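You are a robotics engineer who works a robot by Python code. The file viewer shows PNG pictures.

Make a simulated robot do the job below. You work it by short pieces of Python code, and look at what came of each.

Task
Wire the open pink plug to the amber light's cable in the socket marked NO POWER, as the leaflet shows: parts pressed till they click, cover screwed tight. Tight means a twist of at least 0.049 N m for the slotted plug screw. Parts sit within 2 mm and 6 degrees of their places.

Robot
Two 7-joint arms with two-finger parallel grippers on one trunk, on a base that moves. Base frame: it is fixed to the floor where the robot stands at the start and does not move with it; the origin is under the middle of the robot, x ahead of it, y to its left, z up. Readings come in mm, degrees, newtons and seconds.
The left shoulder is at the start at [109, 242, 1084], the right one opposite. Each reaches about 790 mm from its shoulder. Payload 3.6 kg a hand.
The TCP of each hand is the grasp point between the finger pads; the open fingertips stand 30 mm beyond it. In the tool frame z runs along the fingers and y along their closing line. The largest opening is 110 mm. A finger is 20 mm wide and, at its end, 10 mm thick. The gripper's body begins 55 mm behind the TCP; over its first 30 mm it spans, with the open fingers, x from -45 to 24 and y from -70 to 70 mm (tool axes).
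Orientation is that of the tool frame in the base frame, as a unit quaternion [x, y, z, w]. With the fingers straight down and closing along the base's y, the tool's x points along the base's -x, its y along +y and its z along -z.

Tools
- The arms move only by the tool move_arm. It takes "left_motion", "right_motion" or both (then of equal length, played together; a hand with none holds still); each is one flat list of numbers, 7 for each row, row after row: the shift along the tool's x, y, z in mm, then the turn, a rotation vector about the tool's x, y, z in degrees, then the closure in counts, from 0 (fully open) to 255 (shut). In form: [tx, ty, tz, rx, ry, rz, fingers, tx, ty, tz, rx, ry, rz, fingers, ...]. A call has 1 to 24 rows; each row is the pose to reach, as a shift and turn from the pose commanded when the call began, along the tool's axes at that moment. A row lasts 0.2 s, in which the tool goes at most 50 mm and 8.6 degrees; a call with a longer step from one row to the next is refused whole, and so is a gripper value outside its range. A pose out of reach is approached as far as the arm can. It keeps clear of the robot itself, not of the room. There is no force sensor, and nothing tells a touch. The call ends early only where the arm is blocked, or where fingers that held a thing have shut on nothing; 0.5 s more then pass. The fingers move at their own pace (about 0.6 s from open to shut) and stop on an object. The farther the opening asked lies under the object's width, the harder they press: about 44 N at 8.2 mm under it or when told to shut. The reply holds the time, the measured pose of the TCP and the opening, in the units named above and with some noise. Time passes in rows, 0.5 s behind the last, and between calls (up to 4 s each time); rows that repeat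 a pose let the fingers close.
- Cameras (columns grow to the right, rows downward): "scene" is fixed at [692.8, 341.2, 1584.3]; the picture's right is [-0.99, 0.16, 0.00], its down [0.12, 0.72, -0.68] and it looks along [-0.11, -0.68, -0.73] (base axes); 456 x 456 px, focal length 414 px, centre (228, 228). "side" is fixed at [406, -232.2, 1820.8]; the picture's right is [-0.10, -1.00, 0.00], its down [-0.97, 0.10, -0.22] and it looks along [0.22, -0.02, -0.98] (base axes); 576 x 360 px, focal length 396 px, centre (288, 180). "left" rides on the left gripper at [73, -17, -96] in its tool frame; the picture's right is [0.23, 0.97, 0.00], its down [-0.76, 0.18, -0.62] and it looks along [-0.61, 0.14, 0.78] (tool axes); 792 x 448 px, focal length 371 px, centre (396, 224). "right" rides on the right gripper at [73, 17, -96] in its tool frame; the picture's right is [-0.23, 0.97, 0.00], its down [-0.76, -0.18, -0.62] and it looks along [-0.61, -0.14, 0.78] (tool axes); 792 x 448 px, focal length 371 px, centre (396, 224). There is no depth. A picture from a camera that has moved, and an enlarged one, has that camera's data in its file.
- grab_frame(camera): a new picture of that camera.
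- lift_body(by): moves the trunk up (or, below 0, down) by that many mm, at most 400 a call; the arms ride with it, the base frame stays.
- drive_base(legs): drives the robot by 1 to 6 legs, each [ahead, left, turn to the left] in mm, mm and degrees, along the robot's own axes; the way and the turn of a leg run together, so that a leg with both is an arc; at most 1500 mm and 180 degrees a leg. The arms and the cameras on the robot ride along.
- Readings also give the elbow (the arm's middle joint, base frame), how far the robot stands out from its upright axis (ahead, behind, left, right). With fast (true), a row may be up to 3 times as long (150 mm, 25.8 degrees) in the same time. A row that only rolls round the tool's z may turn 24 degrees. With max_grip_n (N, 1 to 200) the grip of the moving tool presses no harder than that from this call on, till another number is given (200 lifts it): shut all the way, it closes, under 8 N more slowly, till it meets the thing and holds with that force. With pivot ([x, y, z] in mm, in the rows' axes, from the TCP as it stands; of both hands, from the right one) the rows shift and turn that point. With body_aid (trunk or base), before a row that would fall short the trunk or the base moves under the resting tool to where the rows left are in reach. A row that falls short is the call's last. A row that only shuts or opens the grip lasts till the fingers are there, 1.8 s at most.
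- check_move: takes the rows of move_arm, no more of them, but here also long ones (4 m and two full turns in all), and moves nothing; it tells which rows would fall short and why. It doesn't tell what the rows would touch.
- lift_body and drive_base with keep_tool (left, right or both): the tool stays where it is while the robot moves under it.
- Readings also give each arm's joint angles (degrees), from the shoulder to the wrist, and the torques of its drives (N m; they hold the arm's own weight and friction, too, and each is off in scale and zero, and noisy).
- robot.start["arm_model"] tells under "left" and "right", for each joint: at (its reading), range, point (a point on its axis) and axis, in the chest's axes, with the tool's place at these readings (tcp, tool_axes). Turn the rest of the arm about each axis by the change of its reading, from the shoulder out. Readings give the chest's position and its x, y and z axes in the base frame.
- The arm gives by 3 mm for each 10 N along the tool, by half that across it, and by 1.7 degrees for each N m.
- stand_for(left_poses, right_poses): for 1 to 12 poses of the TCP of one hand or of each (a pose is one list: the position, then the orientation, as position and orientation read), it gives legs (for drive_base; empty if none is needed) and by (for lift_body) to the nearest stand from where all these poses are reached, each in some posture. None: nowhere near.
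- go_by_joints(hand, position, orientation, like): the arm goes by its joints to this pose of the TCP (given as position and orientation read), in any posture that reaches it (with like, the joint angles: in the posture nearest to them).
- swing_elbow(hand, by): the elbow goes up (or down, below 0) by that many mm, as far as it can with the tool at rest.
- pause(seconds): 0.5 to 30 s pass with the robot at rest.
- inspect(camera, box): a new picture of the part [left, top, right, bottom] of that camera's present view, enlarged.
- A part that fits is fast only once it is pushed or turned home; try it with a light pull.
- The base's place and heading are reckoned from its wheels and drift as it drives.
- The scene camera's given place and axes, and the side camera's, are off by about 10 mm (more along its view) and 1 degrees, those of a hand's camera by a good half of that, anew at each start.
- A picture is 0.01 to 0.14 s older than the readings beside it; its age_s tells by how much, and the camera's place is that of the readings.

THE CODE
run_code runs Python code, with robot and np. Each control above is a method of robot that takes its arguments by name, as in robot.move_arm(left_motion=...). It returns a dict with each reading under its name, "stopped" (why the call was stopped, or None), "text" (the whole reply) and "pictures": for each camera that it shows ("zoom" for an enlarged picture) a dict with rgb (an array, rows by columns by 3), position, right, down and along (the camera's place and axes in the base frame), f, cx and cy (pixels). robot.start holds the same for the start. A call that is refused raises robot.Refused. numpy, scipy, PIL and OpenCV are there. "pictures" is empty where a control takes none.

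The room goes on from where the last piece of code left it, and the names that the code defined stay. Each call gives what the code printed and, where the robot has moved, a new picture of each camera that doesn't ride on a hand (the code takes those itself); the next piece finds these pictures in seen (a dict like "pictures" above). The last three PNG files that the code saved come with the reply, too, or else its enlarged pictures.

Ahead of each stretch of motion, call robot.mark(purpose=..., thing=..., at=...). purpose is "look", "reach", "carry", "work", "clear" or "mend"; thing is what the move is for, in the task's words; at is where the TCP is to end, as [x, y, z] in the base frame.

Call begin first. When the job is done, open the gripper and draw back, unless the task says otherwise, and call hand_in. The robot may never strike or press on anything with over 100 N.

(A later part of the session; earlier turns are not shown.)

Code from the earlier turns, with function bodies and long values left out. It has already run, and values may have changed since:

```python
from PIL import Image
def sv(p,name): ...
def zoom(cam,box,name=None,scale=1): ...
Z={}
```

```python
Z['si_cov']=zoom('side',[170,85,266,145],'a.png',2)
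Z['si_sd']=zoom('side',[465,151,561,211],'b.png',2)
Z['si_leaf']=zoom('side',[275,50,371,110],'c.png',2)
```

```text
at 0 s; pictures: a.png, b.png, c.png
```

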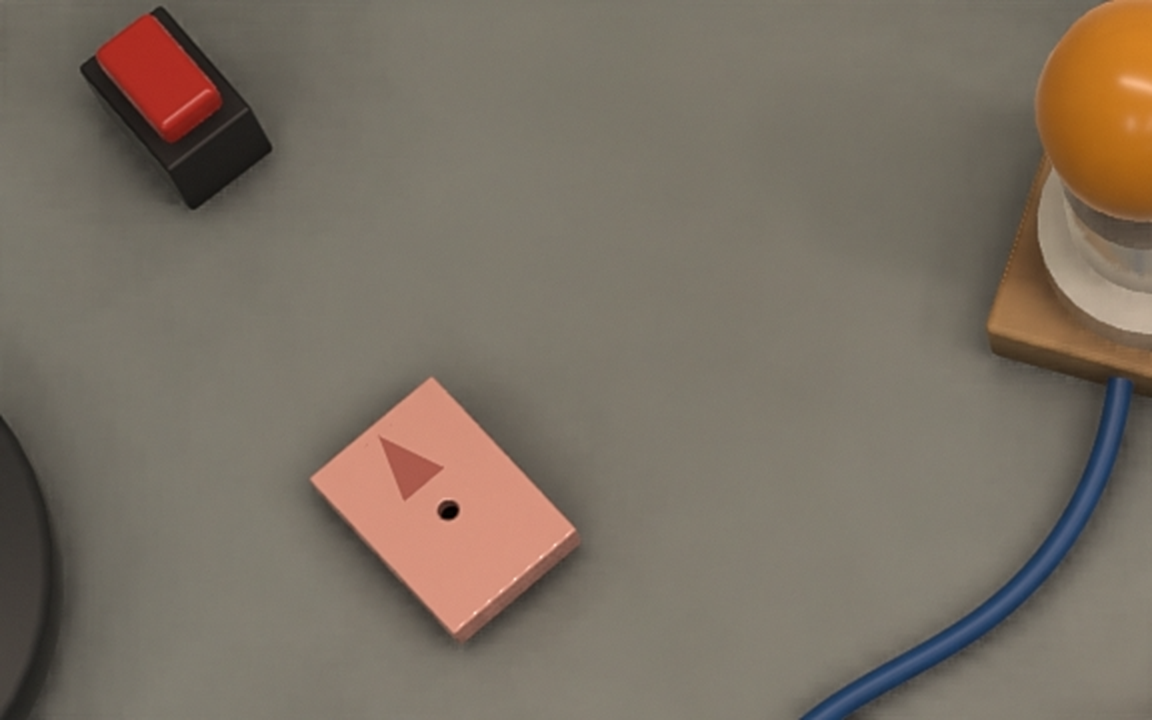

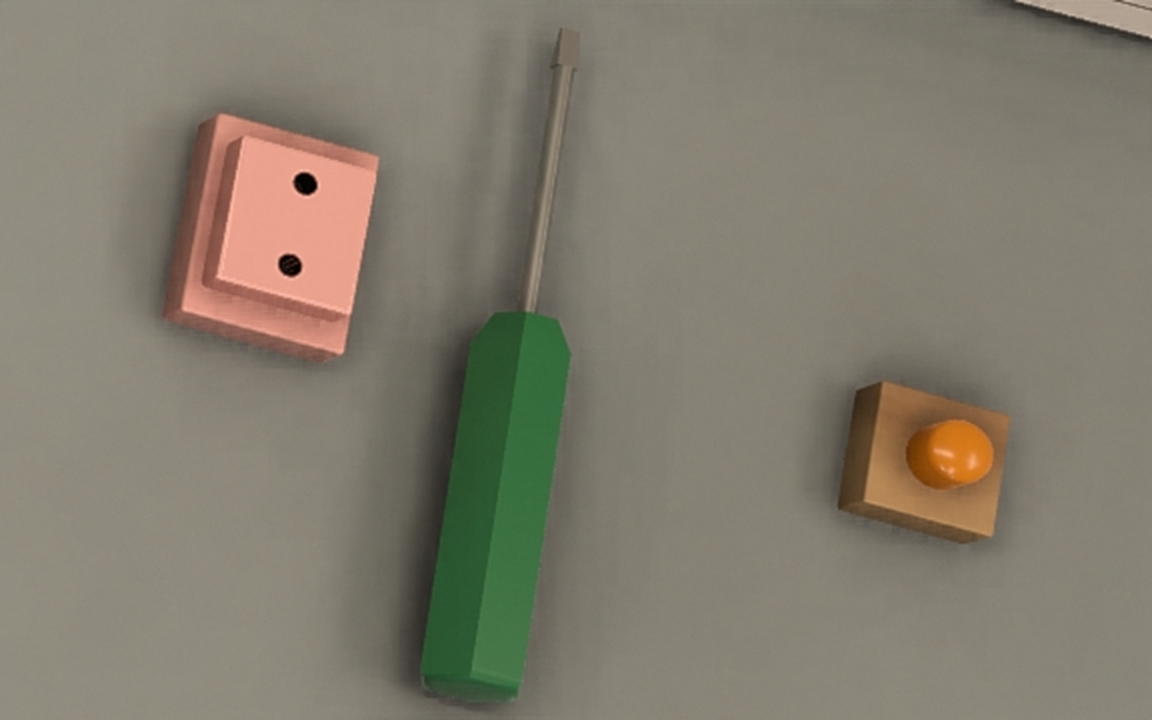

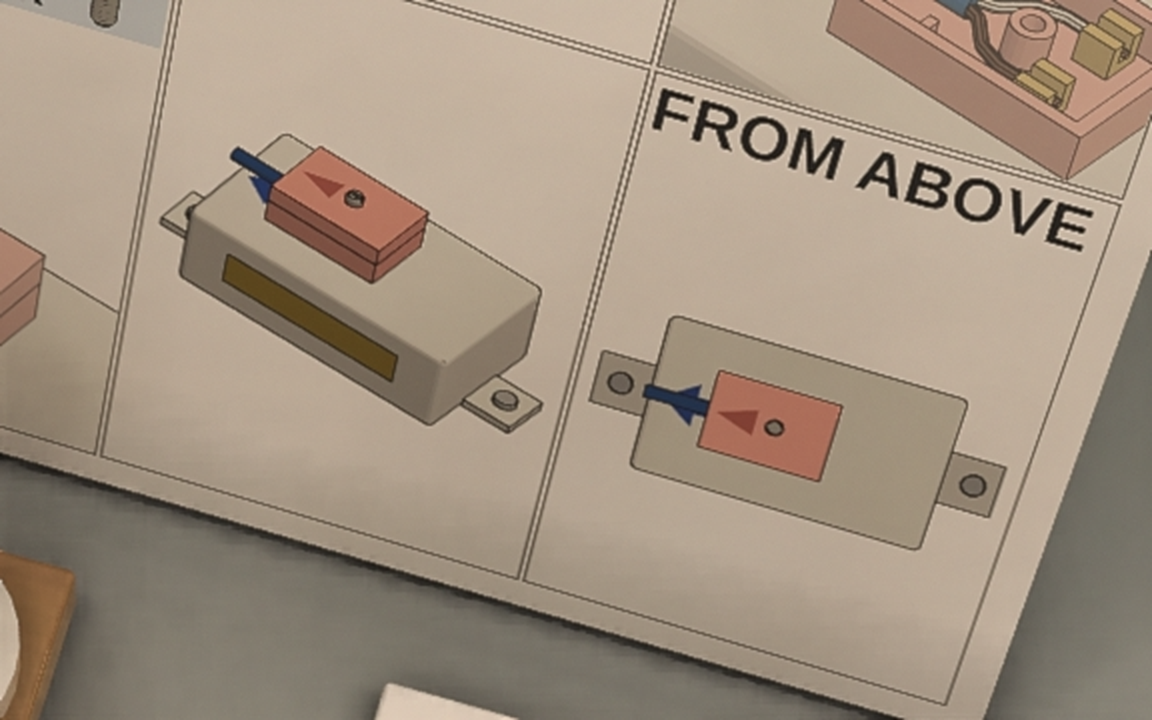

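```python
from scipy.spatial.transform import Rotation as Rot, Slerp
from scipy.optimize import least_squares
import cv2
np.set_printoptions(precision=2,suppress=True,linewidth=160)
for k in Z: Z[k]['cam']='scene' if k.startswith('sc') else 'side'
OBS=[]  # (pic,name,u,v,sigma)
def ob(pic,d,s=2,sig=0.7):
    for n,(u,v) in d.items(): OBS.append((pic,n,u/s,v/s,sig))
ob('sc_sock',dict(hF=(300,362.5),hN=(389.5,377),arr=(279,562),boltL=(262,742),g1=(727,356),g2=(704,374),g3=(800,439),g4=(823,419)))
ob('si_sock',dict(hF=(547,264.5),hN=(524,349),arr=(285,236),boltL=(198,253)))
ob('si_plug',dict(g1=(184,600),g2=(160,574),g3=(67,660),g4=(91,686),boss=(820,177),screw=(1033,247),p1=(942,129),p2=(904,285),p3=(678,223),p4=(716,67),b1=(1123,150),b2=(1070,392),b3=(659,277),b4=(718,37),b3b=(637,297)))
ob('sc_plug',dict(boss=(419.5,427),screw=(471.5,319.5),p1=(372,354),p2=(519,376),p3=(467,511),p4=(315,489),b1=(376,277),b2=(600,310),b3=(512,554),b4=(275,518),b3b=(513,622)))
ob('sc_cab',dict(wt=(689,92),bt=(786,104),sh=(719,196),jt=(682,377),k1=(176.5,353),k2=(216,430),r1=(612,151),r2=(579,261)))
ob('si_cab',dict(wt=(822,578),bt=(802,664),sh=(701,595),jt=(510,554),k1=(559,132.5),k2=(478.5,165.5),r1=(775,511),r2=(656,478)))
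ob('sc_cov',dict(ch=(415,450),c1=(455,289),c2=(594,427),c3=(357,641),c4=(217,496),ct=(300,552)))
ob('si_cov',dict(ch=(448.5,510),c1=(577,531),c2=(455,635),c3=(310,480),c4=(432,376),ct=(379,435)))
ob('sc_sd',dict(m1=(291,531.5),m2=(360,541),sdt=(156,417)))
ob('si_sd',dict(m1=(305.5,183.5),m2=(290,265),sdt=(570,30)))
CAL={c:np.zeros(6) for c in ['scene','side','left','right']}
def campose(p,cal=None):
    cal=CAL if cal is None else cal
    R=np.array([p['right'],p['down'],p['along']]).T
    U,_,Vt=np.linalg.svd(R); R=U@Vt
    d=cal[p['cam']]
    return np.array(p['position'])+R@d[:3], R@Rot.from_rotvec(np.radians(d[3:6])).as_matrix()
def proj(p,X,cal=None):
    o,R=campose(p,cal); q=(np.asarray(X)-o)@R
    return np.stack([p['cx']+p['f']*q[...,0]/q[...,2],p['cy']+p['f']*q[...,1]/q[...,2]],-1)
def ray(p,u,v,cal=None):
    o,R=campose(p,cal); d=R@np.array([(u-p['cx'])/p['f'],(v-p['cy'])/p['f'],1]); return o,d/np.linalg.norm(d)
def onz(p,u,v,z):
    o,d=ray(p,u,v); return o+d*(z-o[2])/d[2]
def tri(rs):
    A=np.zeros((3,3));b=np.zeros(3)
    for o,d in rs:
        M=np.eye(3)-np.outer(d,d);A+=M;b+=M@o
    return np.linalg.solve(A,b)
P={}
def bundle(verbose=True):
    global P
    names=sorted({o[1] for o in OBS if sum(1 for q in OBS if q[1]==o[1])>1})
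    X0=np.array([tri([ray(Z[o[0]],o[2],o[3]) for o in OBS if o[1]==n]) for n in names])
    cams=list(CAL)
    pri={'scene':[7,7,12,.7,.7,.7],'side':[7,7,12,.7,.7,.7],'left':[4,4,6,.45,.45,.45],'right':[4,4,6,.45,.45,.45]}
    pics=sorted({o[0] for o in OBS})
    G={k:[o for o in OBS if o[0]==k and o[1] in names] for k in pics}
    def f(x):
        cal={c:x[6*i:6*i+6] for i,c in enumerate(cams)}; X=x[24:].reshape(-1,3)
        r=[cal[c]/pri[c] for c in cams]
        for k in pics:
            if not G[k]: continue
            uv=proj(Z[k],X[[names.index(o[1]) for o in G[k]]],cal)
            r.append(((uv-np.array([o[2:4] for o in G[k]]))/np.array([o[4] for o in G[k]])[:,None]).ravel())
        return np.concatenate(r)
    s=least_squares(f,np.concatenate([CAL[c] for c in cams]+[X0.ravel()]),loss='soft_l1')
    for i,c in enumerate(cams): CAL[c]=s.x[6*i:6*i+6]
    P={n:s.x[24+3*i:27+3*i] for i,n in enumerate(names)}
    if verbose:
        print(CAL, 'rms',np.sqrt(np.mean(s.fun[24:]**2)))
        for n in names: print(n,P[n])
bundle()
```

```text
{'scene': array([-2.39, -0.9 , -1.15, -0.15,  0.09, -0.11]), 'side': array([-0.53,  2.53,  1.13, -0.  ,  0.18, -0.3 ]), 'left': array([-0., -0., -0., -0., -0.,  0.]), 'right': array([ 0.,  0., -0.,  0., -0., -0.])} rms 0.22336900363833276
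arr [ 646.6  -325.37  823.91]
b1 [ 618.17 -617.15  798.85]
b2 [ 565.38 -596.57  798.38]
b3 [ 598.85 -510.26  800.29]
b3b [ 599.05 -510.76  778.09]
b4 [ 651.86 -531.44  800.08]
boltL [ 653.56 -309.08  787.1 ]
boss [ 615.69 -545.57  811.21]
bt [ 591.36 -250.31  794.22]
c1 [792.08 -80.3  791.45]
c2 [769.74 -51.42 791.46]
c3 [809.67 -20.39 791.91]
c4 [832.38 -49.22 791.57]
ch [799.43 -51.6  792.46]
ct [818.64 -36.68 792.77]
g1 [ 539.29 -399.34  789.9 ]
g2 [ 545.36 -394.8   789.91]
g3 [ 528.36 -372.22  790.18]
g4 [ 522.28 -376.71  790.7 ]
hF [ 635.4  -381.1   822.92]
hN [ 617.29 -373.94  822.92]
jt [ 621.57 -188.71  795.5 ]
k1 [ 715.73 -207.32  798.45]
k2 [ 709.79 -188.84  798.49]
m1 [ 620.13 -801.79  791.49]
m2 [ 602.   -794.56  791.4 ]
p1 [ 623.8  -573.79  811.14]
p2 [ 590.09 -559.96  811.37]
p3 [ 608.32 -512.89  812.59]
p4 [ 642.27 -526.43  812.23]
r1 [ 626.86 -247.58  789.88]
r2 [ 636.84 -222.06  790.2 ]
screw [ 597.48 -592.2   803.12]
sdt [ 651.43 -872.78  784.73]
sh [ 608.29 -229.57  795.24]
wt [ 610.01 -256.44  794.11]
at 0 s; pictures: none, as the robot has not moved
```

```python
def grab(cam,name=None,scale=1):
    r=robot.grab_frame(camera=cam); p=r['pictures'][cam]; p['cam']=cam
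    if name:
        im=Image.fromarray(np.asarray(p['rgb']).astype(np.uint8))
        if scale!=1: im=im.resize((int(im.width*scale),int(im.height*scale)),Image.LANCZOS)
        im.save(name)
    return p
r=robot.grab_frame(camera='right'); print(r.keys(), r['text'])
p=grab('right','a.png',1.5); print({k:v for k,v in p.items() if k!='rgb'})
Z['r0']=p
Z['sc_rh0']=zoom('scene',[270,20,376,126],'b.png',2)
zoom('scene',[336,180,456,300],'c.png',2)
S=dict(robot.start['pictures']['side'],cam='side'); SC=dict(robot.start['pictures']['scene'],cam='scene')
for uv in [(10,145),(240,211),(576,309)]: print(onz(S,*uv,778))
for uv in [(227,455),(298,88)]: print(onz(SC,*uv,778))
```

```text
dict_keys(['stopped', 'text', 'taken', 'pictures']) taken
{'position': array([ 312.5, -402.5, 1250.2]), 'right': array([ 0.23,  0.97, -0.  ]), 'down': array([ 0.76, -0.18,  0.62]), 'along': array([ 0.61, -0.14, -0.78]), 'f': 371.0, 'cx': 396.0, 'cy': 224.0, 'age_s': 0.03, 'cam': 'right'}
[803.87 491.01 778.  ]
[ 563.87 -123.41  778.  ]
[ 237.64 -948.1   778.  ]
[661.99 137.27 778.  ]
[  182.98 -1099.     778.  ]
at 0 s; pictures: a.png, b.png, c.png
```

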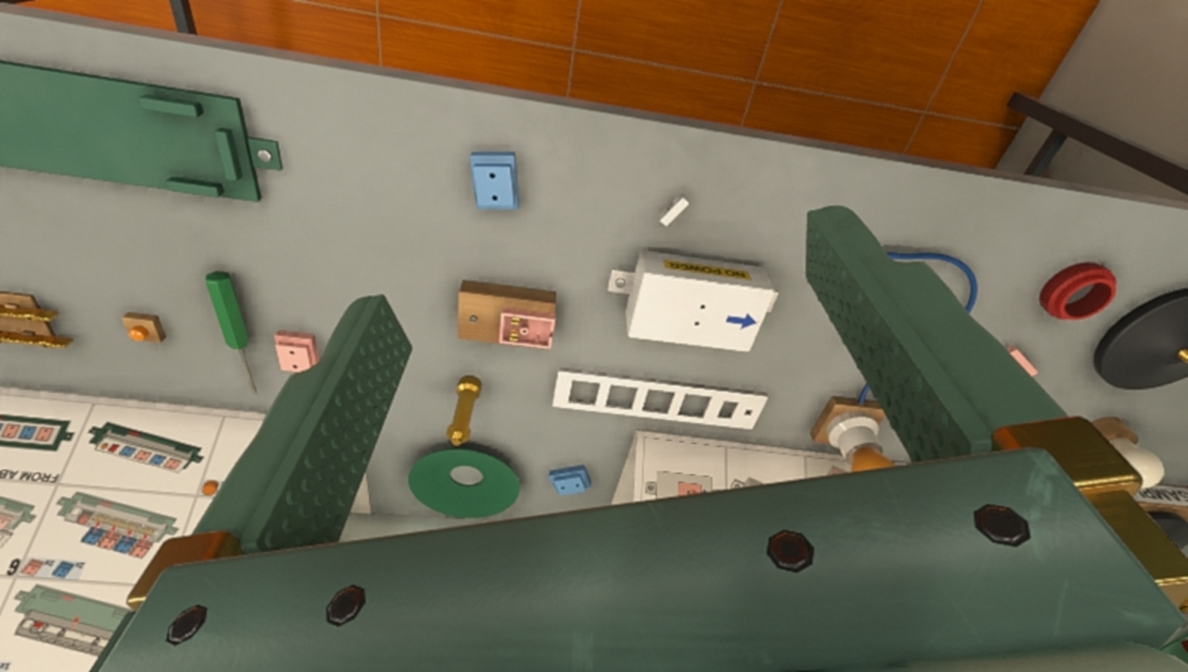

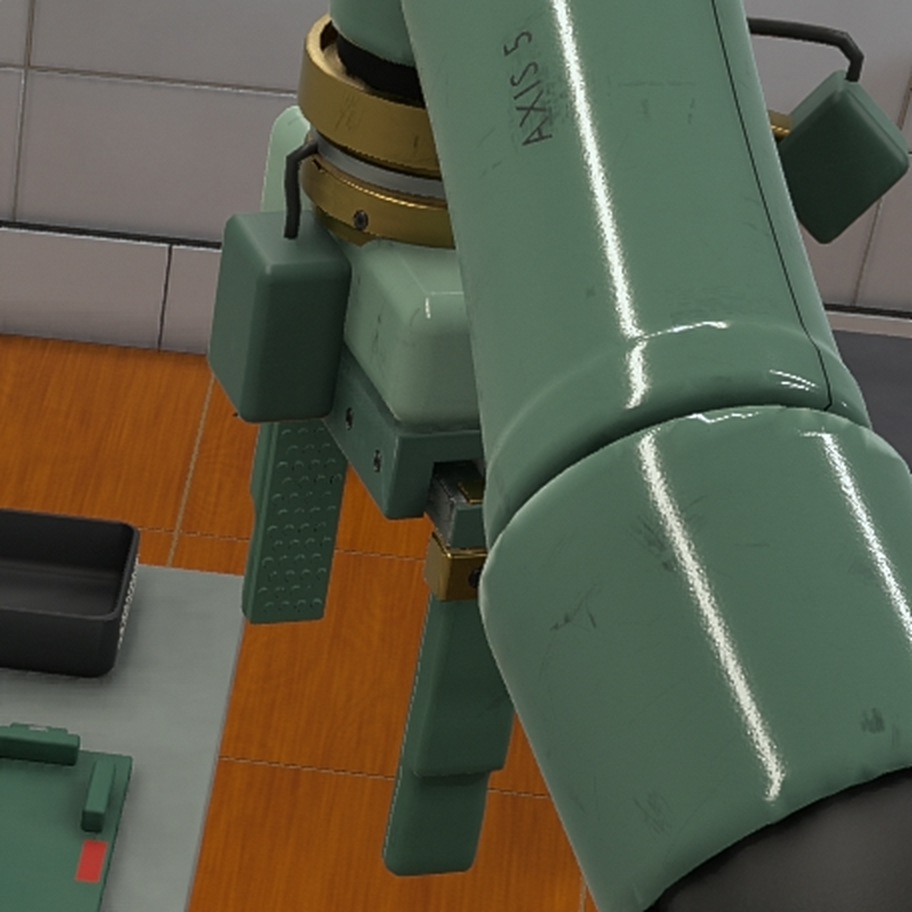

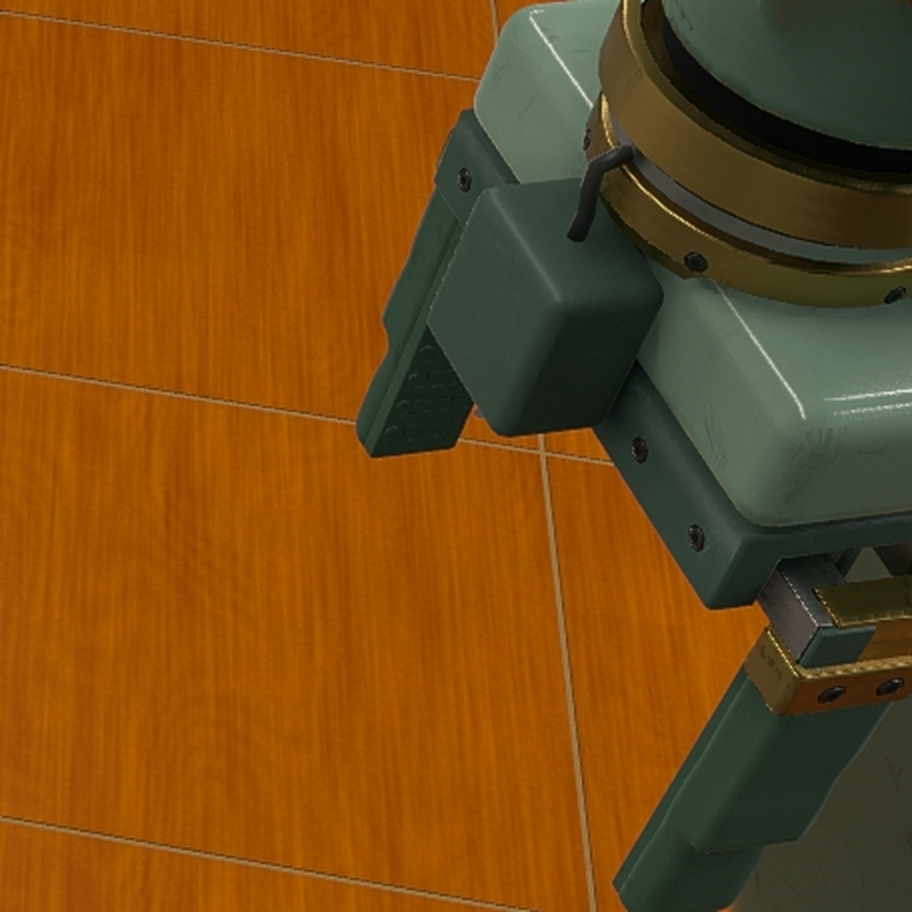

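```python
def zoom(cam,box,name=None,scale=1):
    r=robot.inspect(camera=cam,box=[int(round(b)) for b in box]); p=r['pictures']['zoom']; p['cam']=cam
    if name: show(p,name,scale)
    return p
def show(p,name,scale=1):
    im=Image.fromarray(np.asarray(p['rgb']).astype(np.uint8))
    if scale!=1: im=im.resize((int(im.width*scale),int(im.height*scale)),Image.LANCZOS)
    im.save(name)
Z['sc_rh0']['cam']='scene'
Z['r0a']=zoom('right',[290,110,530,246],'a.png',1.5)
Z['r0b']=zoom('right',[190,180,322,255],'b.png',1.5)
Z['r0c']=zoom('right',[490,125,622,200],'c.png',1.5)
np.set_printoptions(precision=4)
for k in ['r0','r0a','r0b','r0c']: print({kk:v for kk,v in Z[k].items() if kk!='rgb'},Z[k]['rgb'].shape)
np.set_printoptions(precision=2)
print(robot.start['right_position'],robot.start['right_orientation'])
print([m for m in dir(robot) if not m.startswith('_')])
```

```text
{'position': array([ 312.5, -402.5, 1250.2]), 'right': array([ 0.2271,  0.9738, -0.0011]), 'down': array([ 0.7617, -0.1769,  0.6232]), 'along': array([ 0.6068, -0.1424, -0.782 ]), 'f': 371.0, 'cx': 396.0, 'cy': 224.0, 'age_s': 0.03, 'cam': 'right'} (448, 792, 3)
{'position': array([ 312.5, -402.5, 1250.2]), 'right': array([ 0.2271,  0.9738, -0.0011]), 'down': array([ 0.7617, -0.1769,  0.6232]), 'along': array([ 0.6068, -0.1424, -0.782 ]), 'f': 1222.1, 'cx': 349.9, 'cy': 375.5, 'age_s': 0.03, 'cam': 'right'} (448, 792, 3)
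{'position': array([ 312.5, -402.5, 1250.2]), 'right': array([ 0.2271,  0.9738, -0.0011]), 'down': array([ 0.7617, -0.1769,  0.6232]), 'along': array([ 0.6068, -0.1424, -0.782 ]), 'f': 2216.0, 'cx': 1232.3, 'cy': 262.8, 'age_s': 0.03, 'cam': 'right'} (448, 792, 3)
{'position': array([ 312.5, -402.5, 1250.2]), 'right': array([ 0.2271,  0.9738, -0.0011]), 'down': array([ 0.7617, -0.1769,  0.6232]), 'along': array([ 0.6068, -0.1424, -0.782 ]), 'f': 2216.0, 'cx': -559.7, 'cy': 591.4, 'age_s': 0.03, 'cam': 'right'} (448, 792, 3)
[387.2, -419.4, 1153.8] [0.0, 1.0, 0.0, 0.0]
['Refused', 'start']
at 0 s; pictures: a.png, b.png, c.png
```

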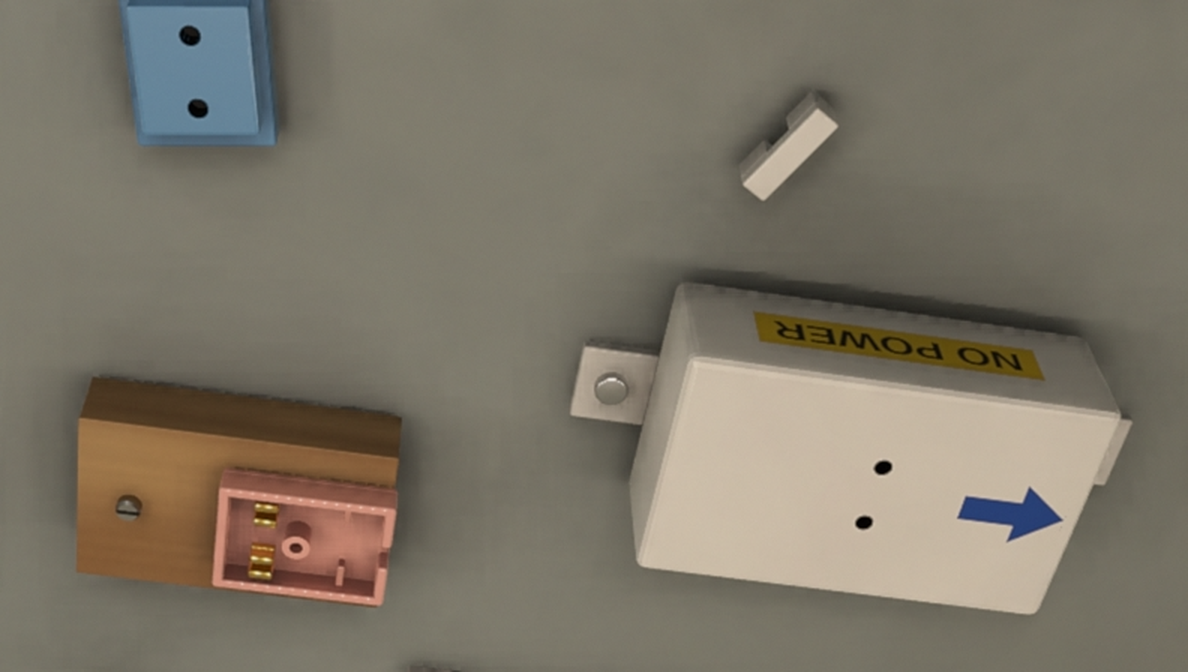

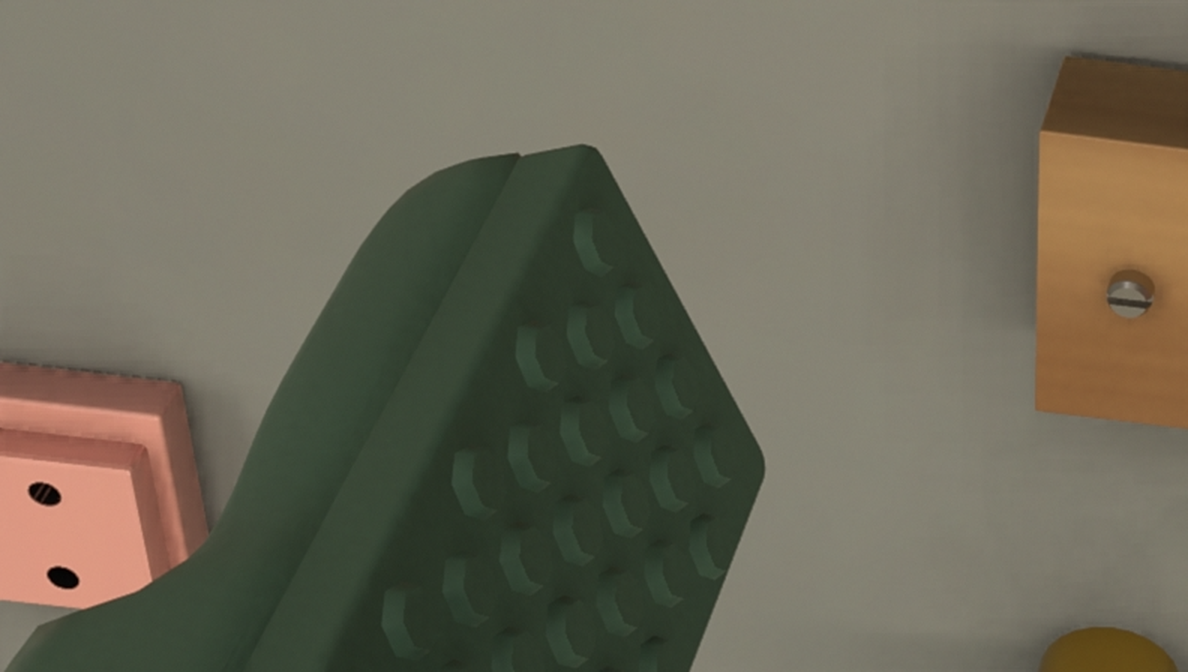

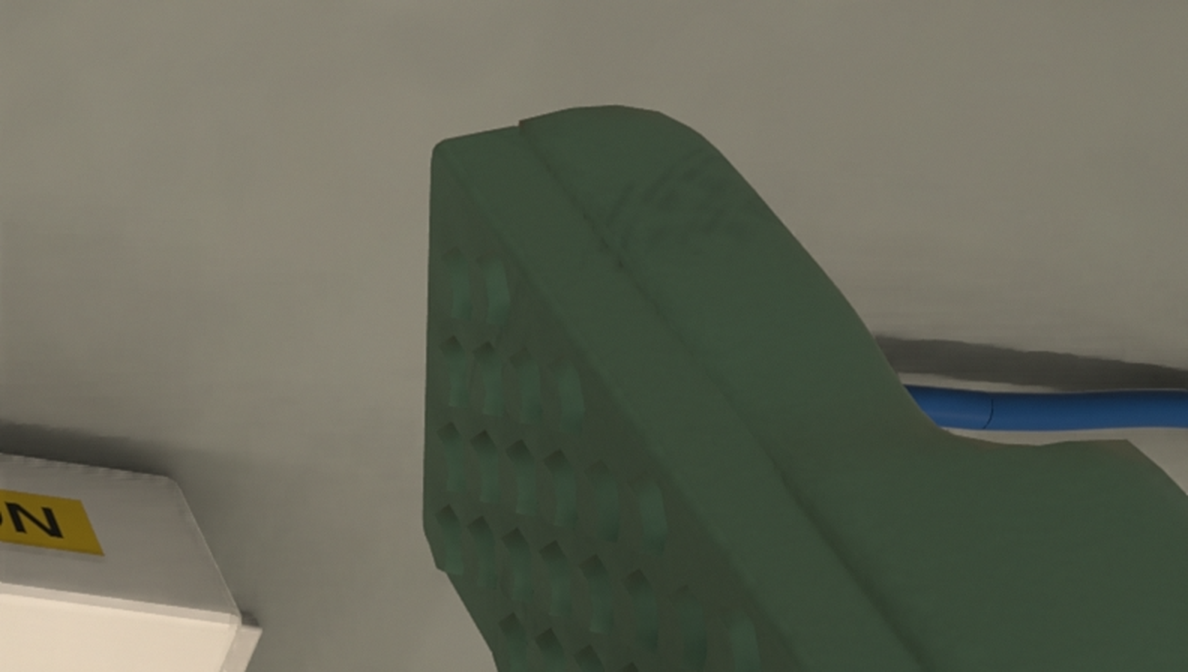

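```python
def orth(R):
    U,_,Vt=np.linalg.svd(R); return U@Vt
def mount(side):
    s=1 if side=='right' else -1
    t=np.array([73,17*s,-96.])
    a=np.array([-0.6068,-0.1415*s,0.782]); a/=np.linalg.norm(a)
    r=np.array([-0.2271*s,0.9738,0]); r-=a*(r@a); r/=np.linalg.norm(r)
    return t,np.array([r,np.cross(a,r),a]).T
def toolpose(p):
    t,Rm=mount(p['cam']); R=orth(np.array([p['right'],p['down'],p['along']]).T)@Rm.T
    return np.array(p['position'])-R@t,R
def intool(p):
    t,Rm=mount(p['cam']); q=dict(p); q.update(position=t,right=Rm[:,0],down=Rm[:,1],along=Rm[:,2]); return q
print(toolpose(Z['r0']))
KOBS=[] # known points: (pic, X, u,v,sig)
KOBS+= [(intool(Z['r0b']),np.array([10,-55,30.]),596/1.5,141/1.5,2),(intool(Z['r0b']),np.array([-10,-55,30.]),769/1.5,463/1.5,2),
        (intool(Z['r0c']),np.array([10,55,30.]),432/1.5,142/1.5,2),(intool(Z['r0c']),np.array([-10,55,30.]),423/1.5,527/1.5,2)]
for k in KOBS: print(proj(k[0],k[1]),k[2:4])
ob('r0a',dict(hN=(883,467.5),hF=(864,522.5),arr=(1063,520),g1=(742,181),g2=(763,200),g3=(838,126),g4=(817,108),boss=(295.5,547.5),screw=(127.5,511),p1=(213,587),p2=(219,487),p3=(396,507),p4=(382,605),b1=(77,571),b2=(79,417),b3=(399,457),b3b=(401,418)),s=1.5)
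ob('r0b',dict(m2=(44.5,493.5),m1=(63,577.5),b2=(1041,130),b1=(1036,409)),s=1.5)
def bundle(verbose=True):
    global P
    names=sorted({o[1] for o in OBS if len({tuple(Z[q[0]]['position']) for q in OBS if q[1]==o[1]})>1})
    X0=np.array([tri([ray(Z[o[0]],o[2],o[3]) for o in OBS if o[1]==n]) for n in names])
    cams=list(CAL)
    pri={'scene':[7,7,12,.7,.7,.7],'side':[7,7,12,.7,.7,.7],'left':[4,4,6,.45,.45,.45],'right':[4,4,6,.45,.45,.45]}
    pics=sorted({o[0] for o in OBS})
    G={k:[o for o in OBS if o[0]==k and o[1] in names] for k in pics}
    def f(x):
        cal={c:x[6*i:6*i+6] for i,c in enumerate(cams)}; X=x[24:].reshape(-1,3)
        r=[cal[c]/pri[c] for c in cams]
        for k in pics:
            if not G[k]: continue
            uv=proj(Z[k],X[[names.index(o[1]) for o in G[k]]],cal)
            r.append(((uv-np.array([o[2:4] for o in G[k]]))/np.array([o[4] for o in G[k]])[:,None]).ravel())
        for k in KOBS: r.append((proj(k[0],k[1],cal)-k[2:4])/k[4])
        return np.concatenate(r)
    s=least_squares(f,np.concatenate([CAL[c] for c in cams]+[X0.ravel()]),loss='soft_l1')
    for i,c in enumerate(cams): CAL[c]=s.x[6*i:6*i+6]
    P={n:s.x[24+3*i:27+3*i] for i,n in enumerate(names)}
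    print(CAL, 'rms',np.sqrt(np.mean(s.fun[24:]**2)),'known',s.fun[-2*len(KOBS):])
    if verbose:
        for n in names: print(n,P[n])
bundle()
tp,tR=toolpose(Z['r0'])
for x in [[10,-55,30],[-10,-55,30]]: print(2*proj(Z['sc_rh0'],tp+tR@x))
def Rdown(psi):
    a=np.radians(psi); x=np.array([np.cos(a),np.sin(a),0]); z=np.array([0,0,-1.]); return np.array([x,np.cross(z,x),z]).T
def pose(p,psi): return list(map(float,p))+list(map(float,Rot.from_matrix(Rdown(psi)).as_quat()))
poses=[pose([616,-543,832],-111),pose([597,-592,830],-111),pose([630,-368,855],-111),pose([618,-198,820],-108),pose([534,-386,812],-143),pose([800,-50,812],-142),pose([800,-50,900],-142)]
print(robot.stand_for(right_poses=poses))
print(robot.stand_for(right_poses=poses+[pose([550,-850,812],-195)]))
```

```text
(array([ 385.49, -419.61, 1154.21]), array([[-1., -0., -0.],
       [-0.,  1., -0.],
       [ 0., -0., -1.]]))
[390.75  -4.75] (397.3333333333333, 94.0)
[518.22 227.83] (512.6666666666666, 308.6666666666667)
[305.68 -37.36] (288.0, 94.66666666666667)
[302.63 250.98] (282.0, 351.3333333333333)
{'scene': array([ 0.08,  0.57, -1.24,  0.24,  0.19,  0.03]), 'side': array([-4.6 ,  7.22,  1.22,  0.24,  0.06, -0.28]), 'left': array([ 0., -0., -0., -0.,  0.,  0.]), 'right': array([-2.67, -6.45, -2.32, -0.01,  1.09, -0.17])} rms 0.6271643624546406 known [-0.64 -1.42  3.01  3.03 -0.13 -4.19 -0.21  3.43]
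arr [ 642.69 -317.67  840.26]
b1 [ 614.02 -602.93  819.07]
b2 [ 562.3  -582.5   818.51]
b3 [ 595.23 -498.6   818.94]
b3b [ 595.59 -498.89  797.84]
b4 [ 647.31 -519.44  819.09]
boltL [ 649.57 -301.5   804.42]
boss [ 611.75 -533.21  830.12]
bt [ 588.54 -243.78  810.71]
c1 [786.19 -76.38 808.32]
c2 [764.33 -47.96 808.17]
c3 [803.55 -17.41 808.9 ]
c4 [825.77 -45.77 808.7 ]
ch [793.45 -48.13 809.34]
ct [812.32 -33.44 809.79]
g1 [ 536.92 -390.08  807.42]
g2 [ 543.04 -385.42  807.93]
g3 [ 526.38 -363.48  807.7 ]
g4 [ 520.32 -368.15  807.78]
hF [ 631.52 -372.33  839.79]
hN [ 613.74 -365.31  839.69]
jt [ 618.4  -183.18  811.69]
k1 [ 710.95 -201.46  815.05]
k2 [ 705.15 -183.28  814.98]
m1 [ 615.45 -782.3   814.29]
m2 [ 597.71 -775.29  814.06]
p1 [ 619.67 -560.65  830.8 ]
p2 [ 586.53 -547.76  829.85]
p3 [ 604.49 -501.4   830.52]
p4 [ 637.85 -514.5   830.82]
r1 [ 623.47 -241.08  806.6 ]
r2 [ 633.34 -215.98  806.78]
screw [ 593.75 -578.9   822.51]
sdt [ 645.86 -851.07  808.62]
sh [ 605.24 -223.38  811.63]
wt [ 606.87 -249.8   810.71]
[329.09 610.71]
[254.55 616.85]
{'stopped': None, 'text': 'legs: [[225.0, 75.0, 0.0]]\nby: -100.0', 'legs': [[225.0, 75.0, 0.0]], 'by': -100.0, 'pictures': {}}
{'stopped': None, 'text': 'legs: [[375.0, -225.0, 0.0], [0.0, 0.0, 30.0]]\nby: 200.0', 'legs': [[375.0, -225.0, 0.0], [0.0, 0.0, 30.0]], 'by': 200.0, 'pictures': {}}
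at 0 s; pictures: scene, side
```

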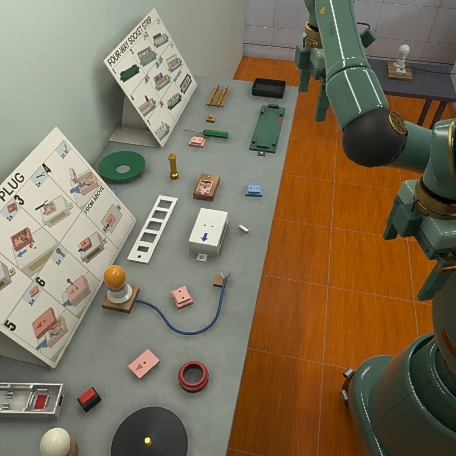

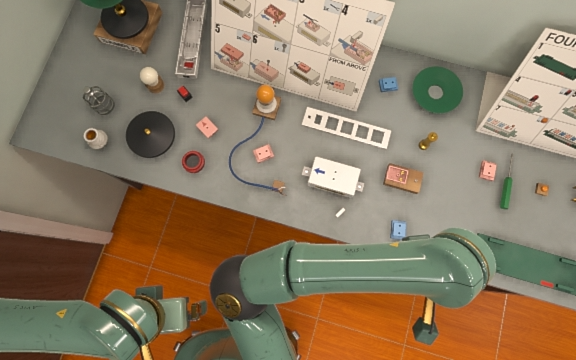

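```python
from scipy.ndimage import map_coordinates, gaussian_filter
def edgepts(p,a,b,n=20,w=8,chan=None,sign=0):
    im=np.asarray(p['rgb']).astype(float)
    g=im.mean(2) if chan is None else im@np.array(chan,float)
    a=np.array(a,float);b=np.array(b,float);t=(b-a)/np.linalg.norm(b-a);nn=np.array([-t[1],t[0]])
    out=[];s=np.arange(-w,w+.01,0.1)
    for f in np.linspace(0,1,n):
        c=a+(b-a)*f
        pr=np.mean([map_coordinates(g,[(c+k*t)[1]+s*nn[1]-.5,(c+k*t)[0]+s*nn[0]-.5],order=1,mode='nearest') for k in range(-3,4)],0)
        d=gaussian_filter(pr,8,order=1,mode='nearest'); d=np.abs(d) if sign==0 else d*sign
        out.append(c+nn*s[np.argmax(d)])
    return np.array(out)
def straight(e):
    c=e.mean(0);_,_,Vt=np.linalg.svd(e-c);return (e-c)@Vt[1]
e=edgepts(Z['r0'],(50,6),(660,113),20,10,[1,0,-1]);print(straight(e))
e2=edgepts(SC,(228,450),(298,90),20,8,[1,0,-1]);print(straight(e2))
Z['l0']=grab('left','a.png',1.5)
show(S,'b.png',2);show(SC,'c.png',2)
```

```text
[-0.06 -0.03  0.01  0.14  0.07  0.01  0.04 -0.02  0.01 -0.16 -0.02 -0.09  0.04  0.08 -0.09 -0.05 -0.02  0.01  0.15 -0.02]
[-0.6  -0.43 -0.37 -0.3  -0.33 -0.17  0.1   0.26  0.23  0.4   0.46  0.43  0.6   0.66  0.63  0.69  0.76  0.83  0.99 -4.84]
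at 0 s; pictures: a.png, b.png, c.png
```

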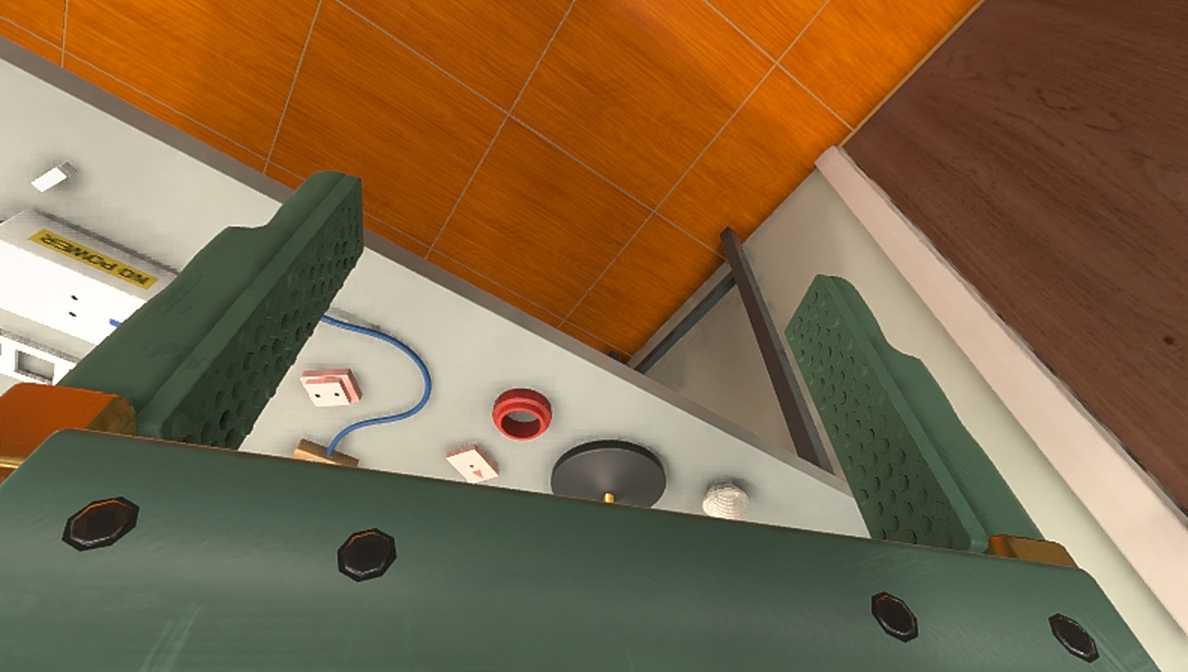

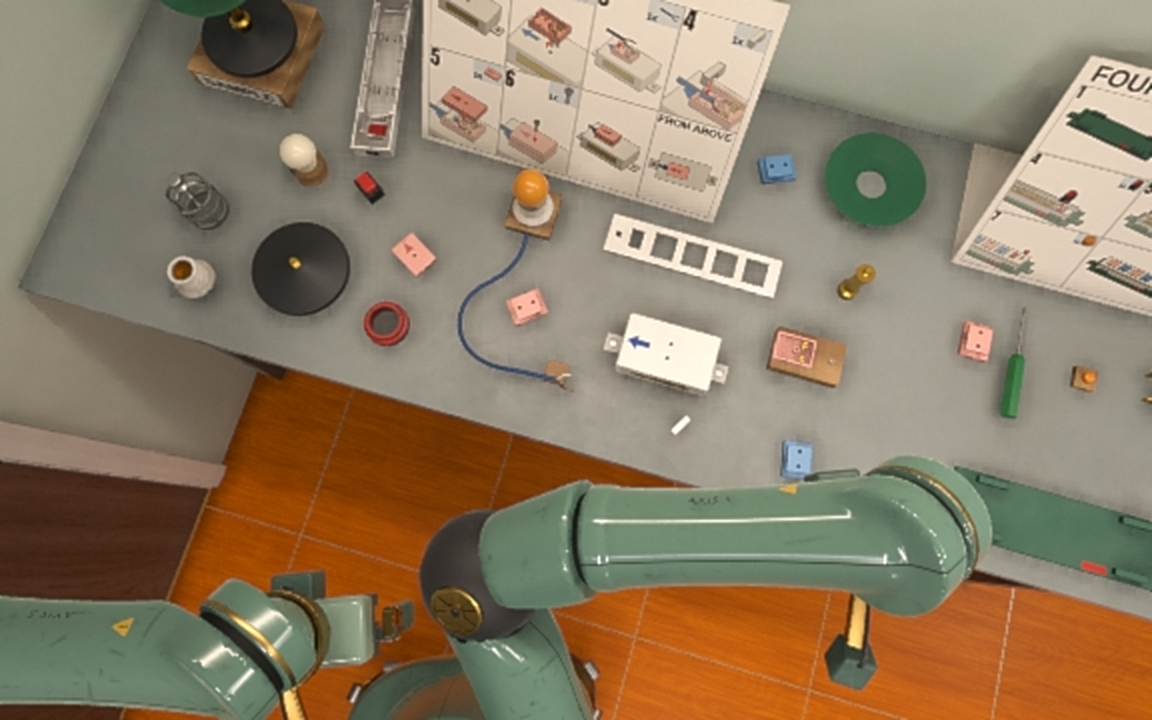

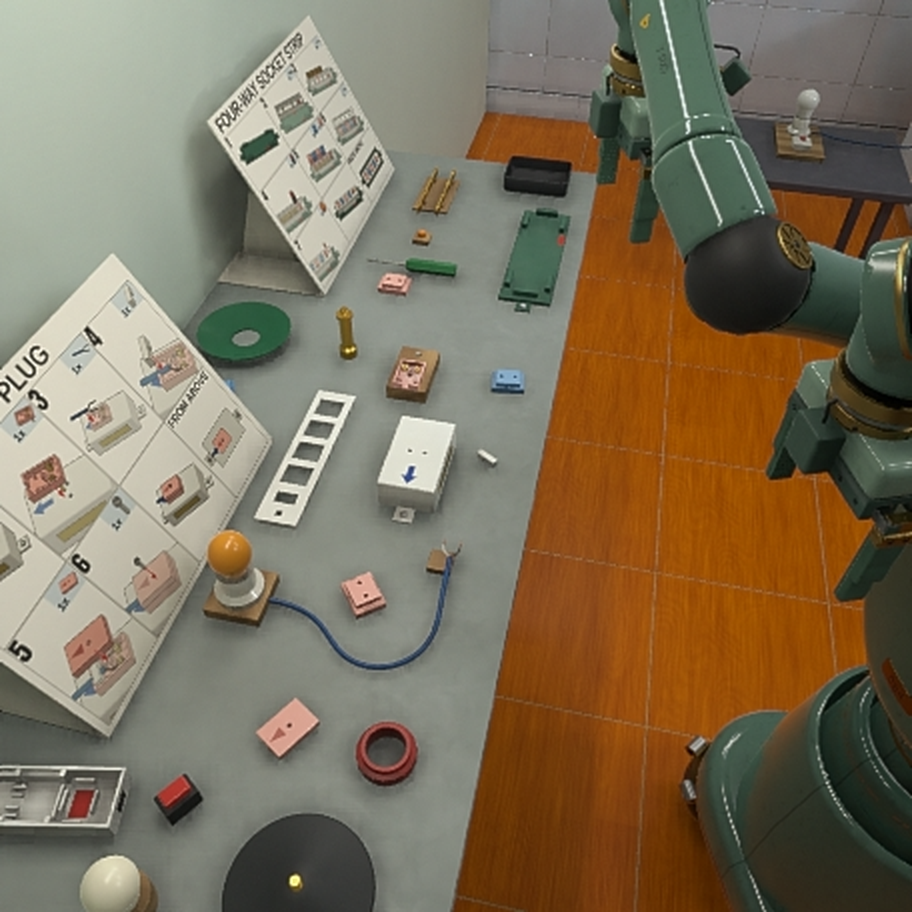

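```python
Z['l0a']=zoom('left',[0,100,220,225],'a.png',1.5)
Z['l0b']=zoom('left',[180,230,356,330],'b.png',1.5)
Z['l0c']=zoom('left',[480,170,612,245],'c.png',1.5)
```

```text
at 0 s; pictures: a.png, b.png, c.png
```

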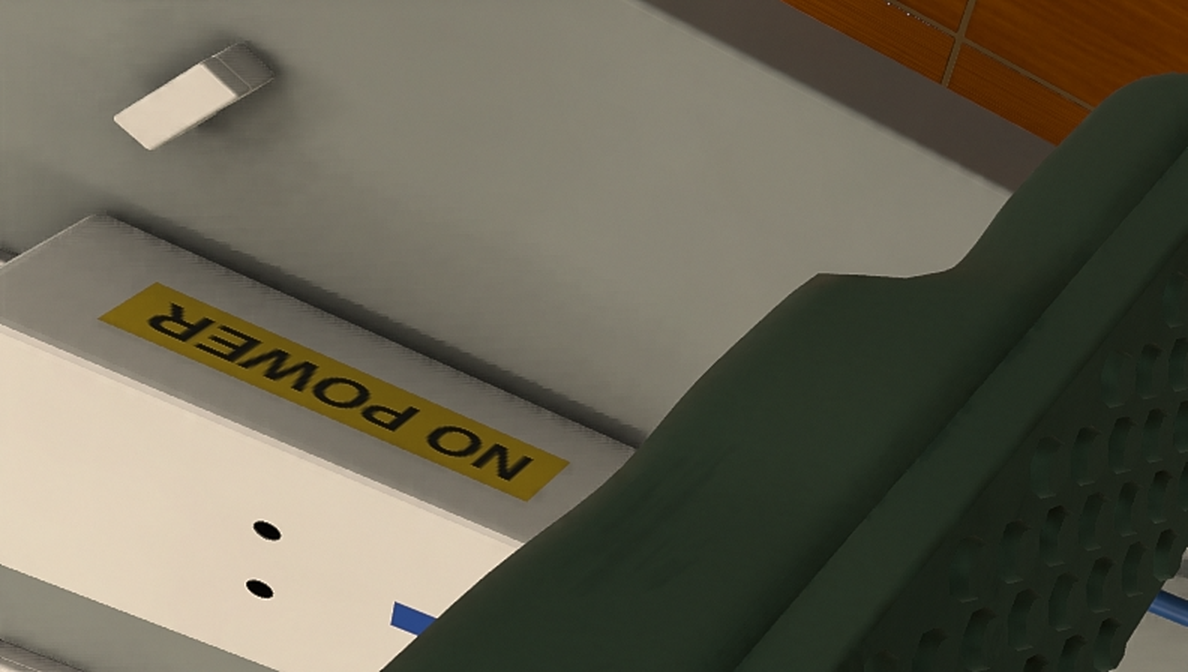

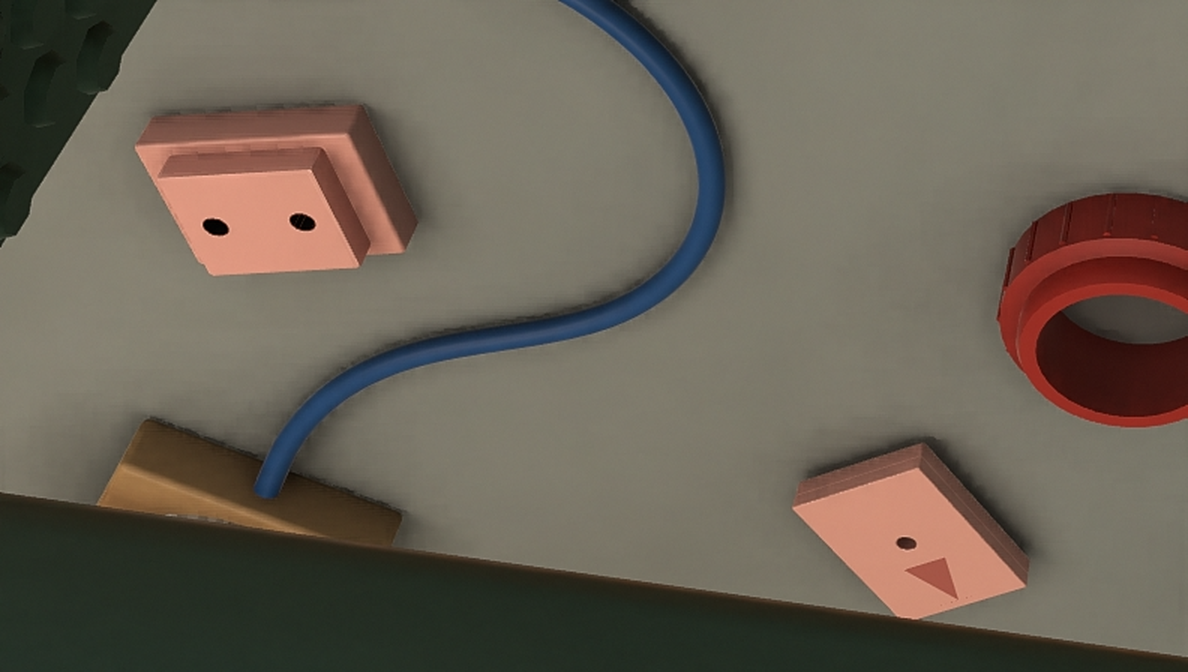

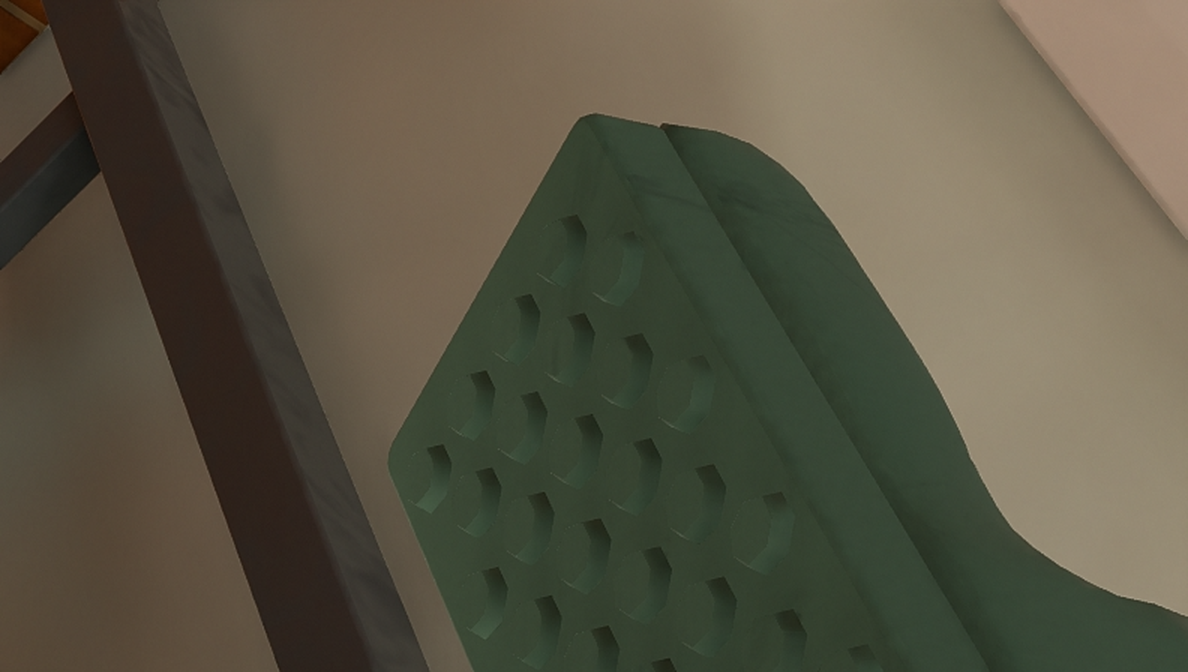

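```python
Z['l0d']=zoom('left',[170,105,302,180],'a.png',1.5)
Z['sc_lf']=zoom('scene',[376,228,452,304],'b.png',2)
Z['sc_rf']=zoom('scene',[280,55,356,131],'c.png',2)
```

```text
at 0 s; pictures: a.png, b.png, c.png
```

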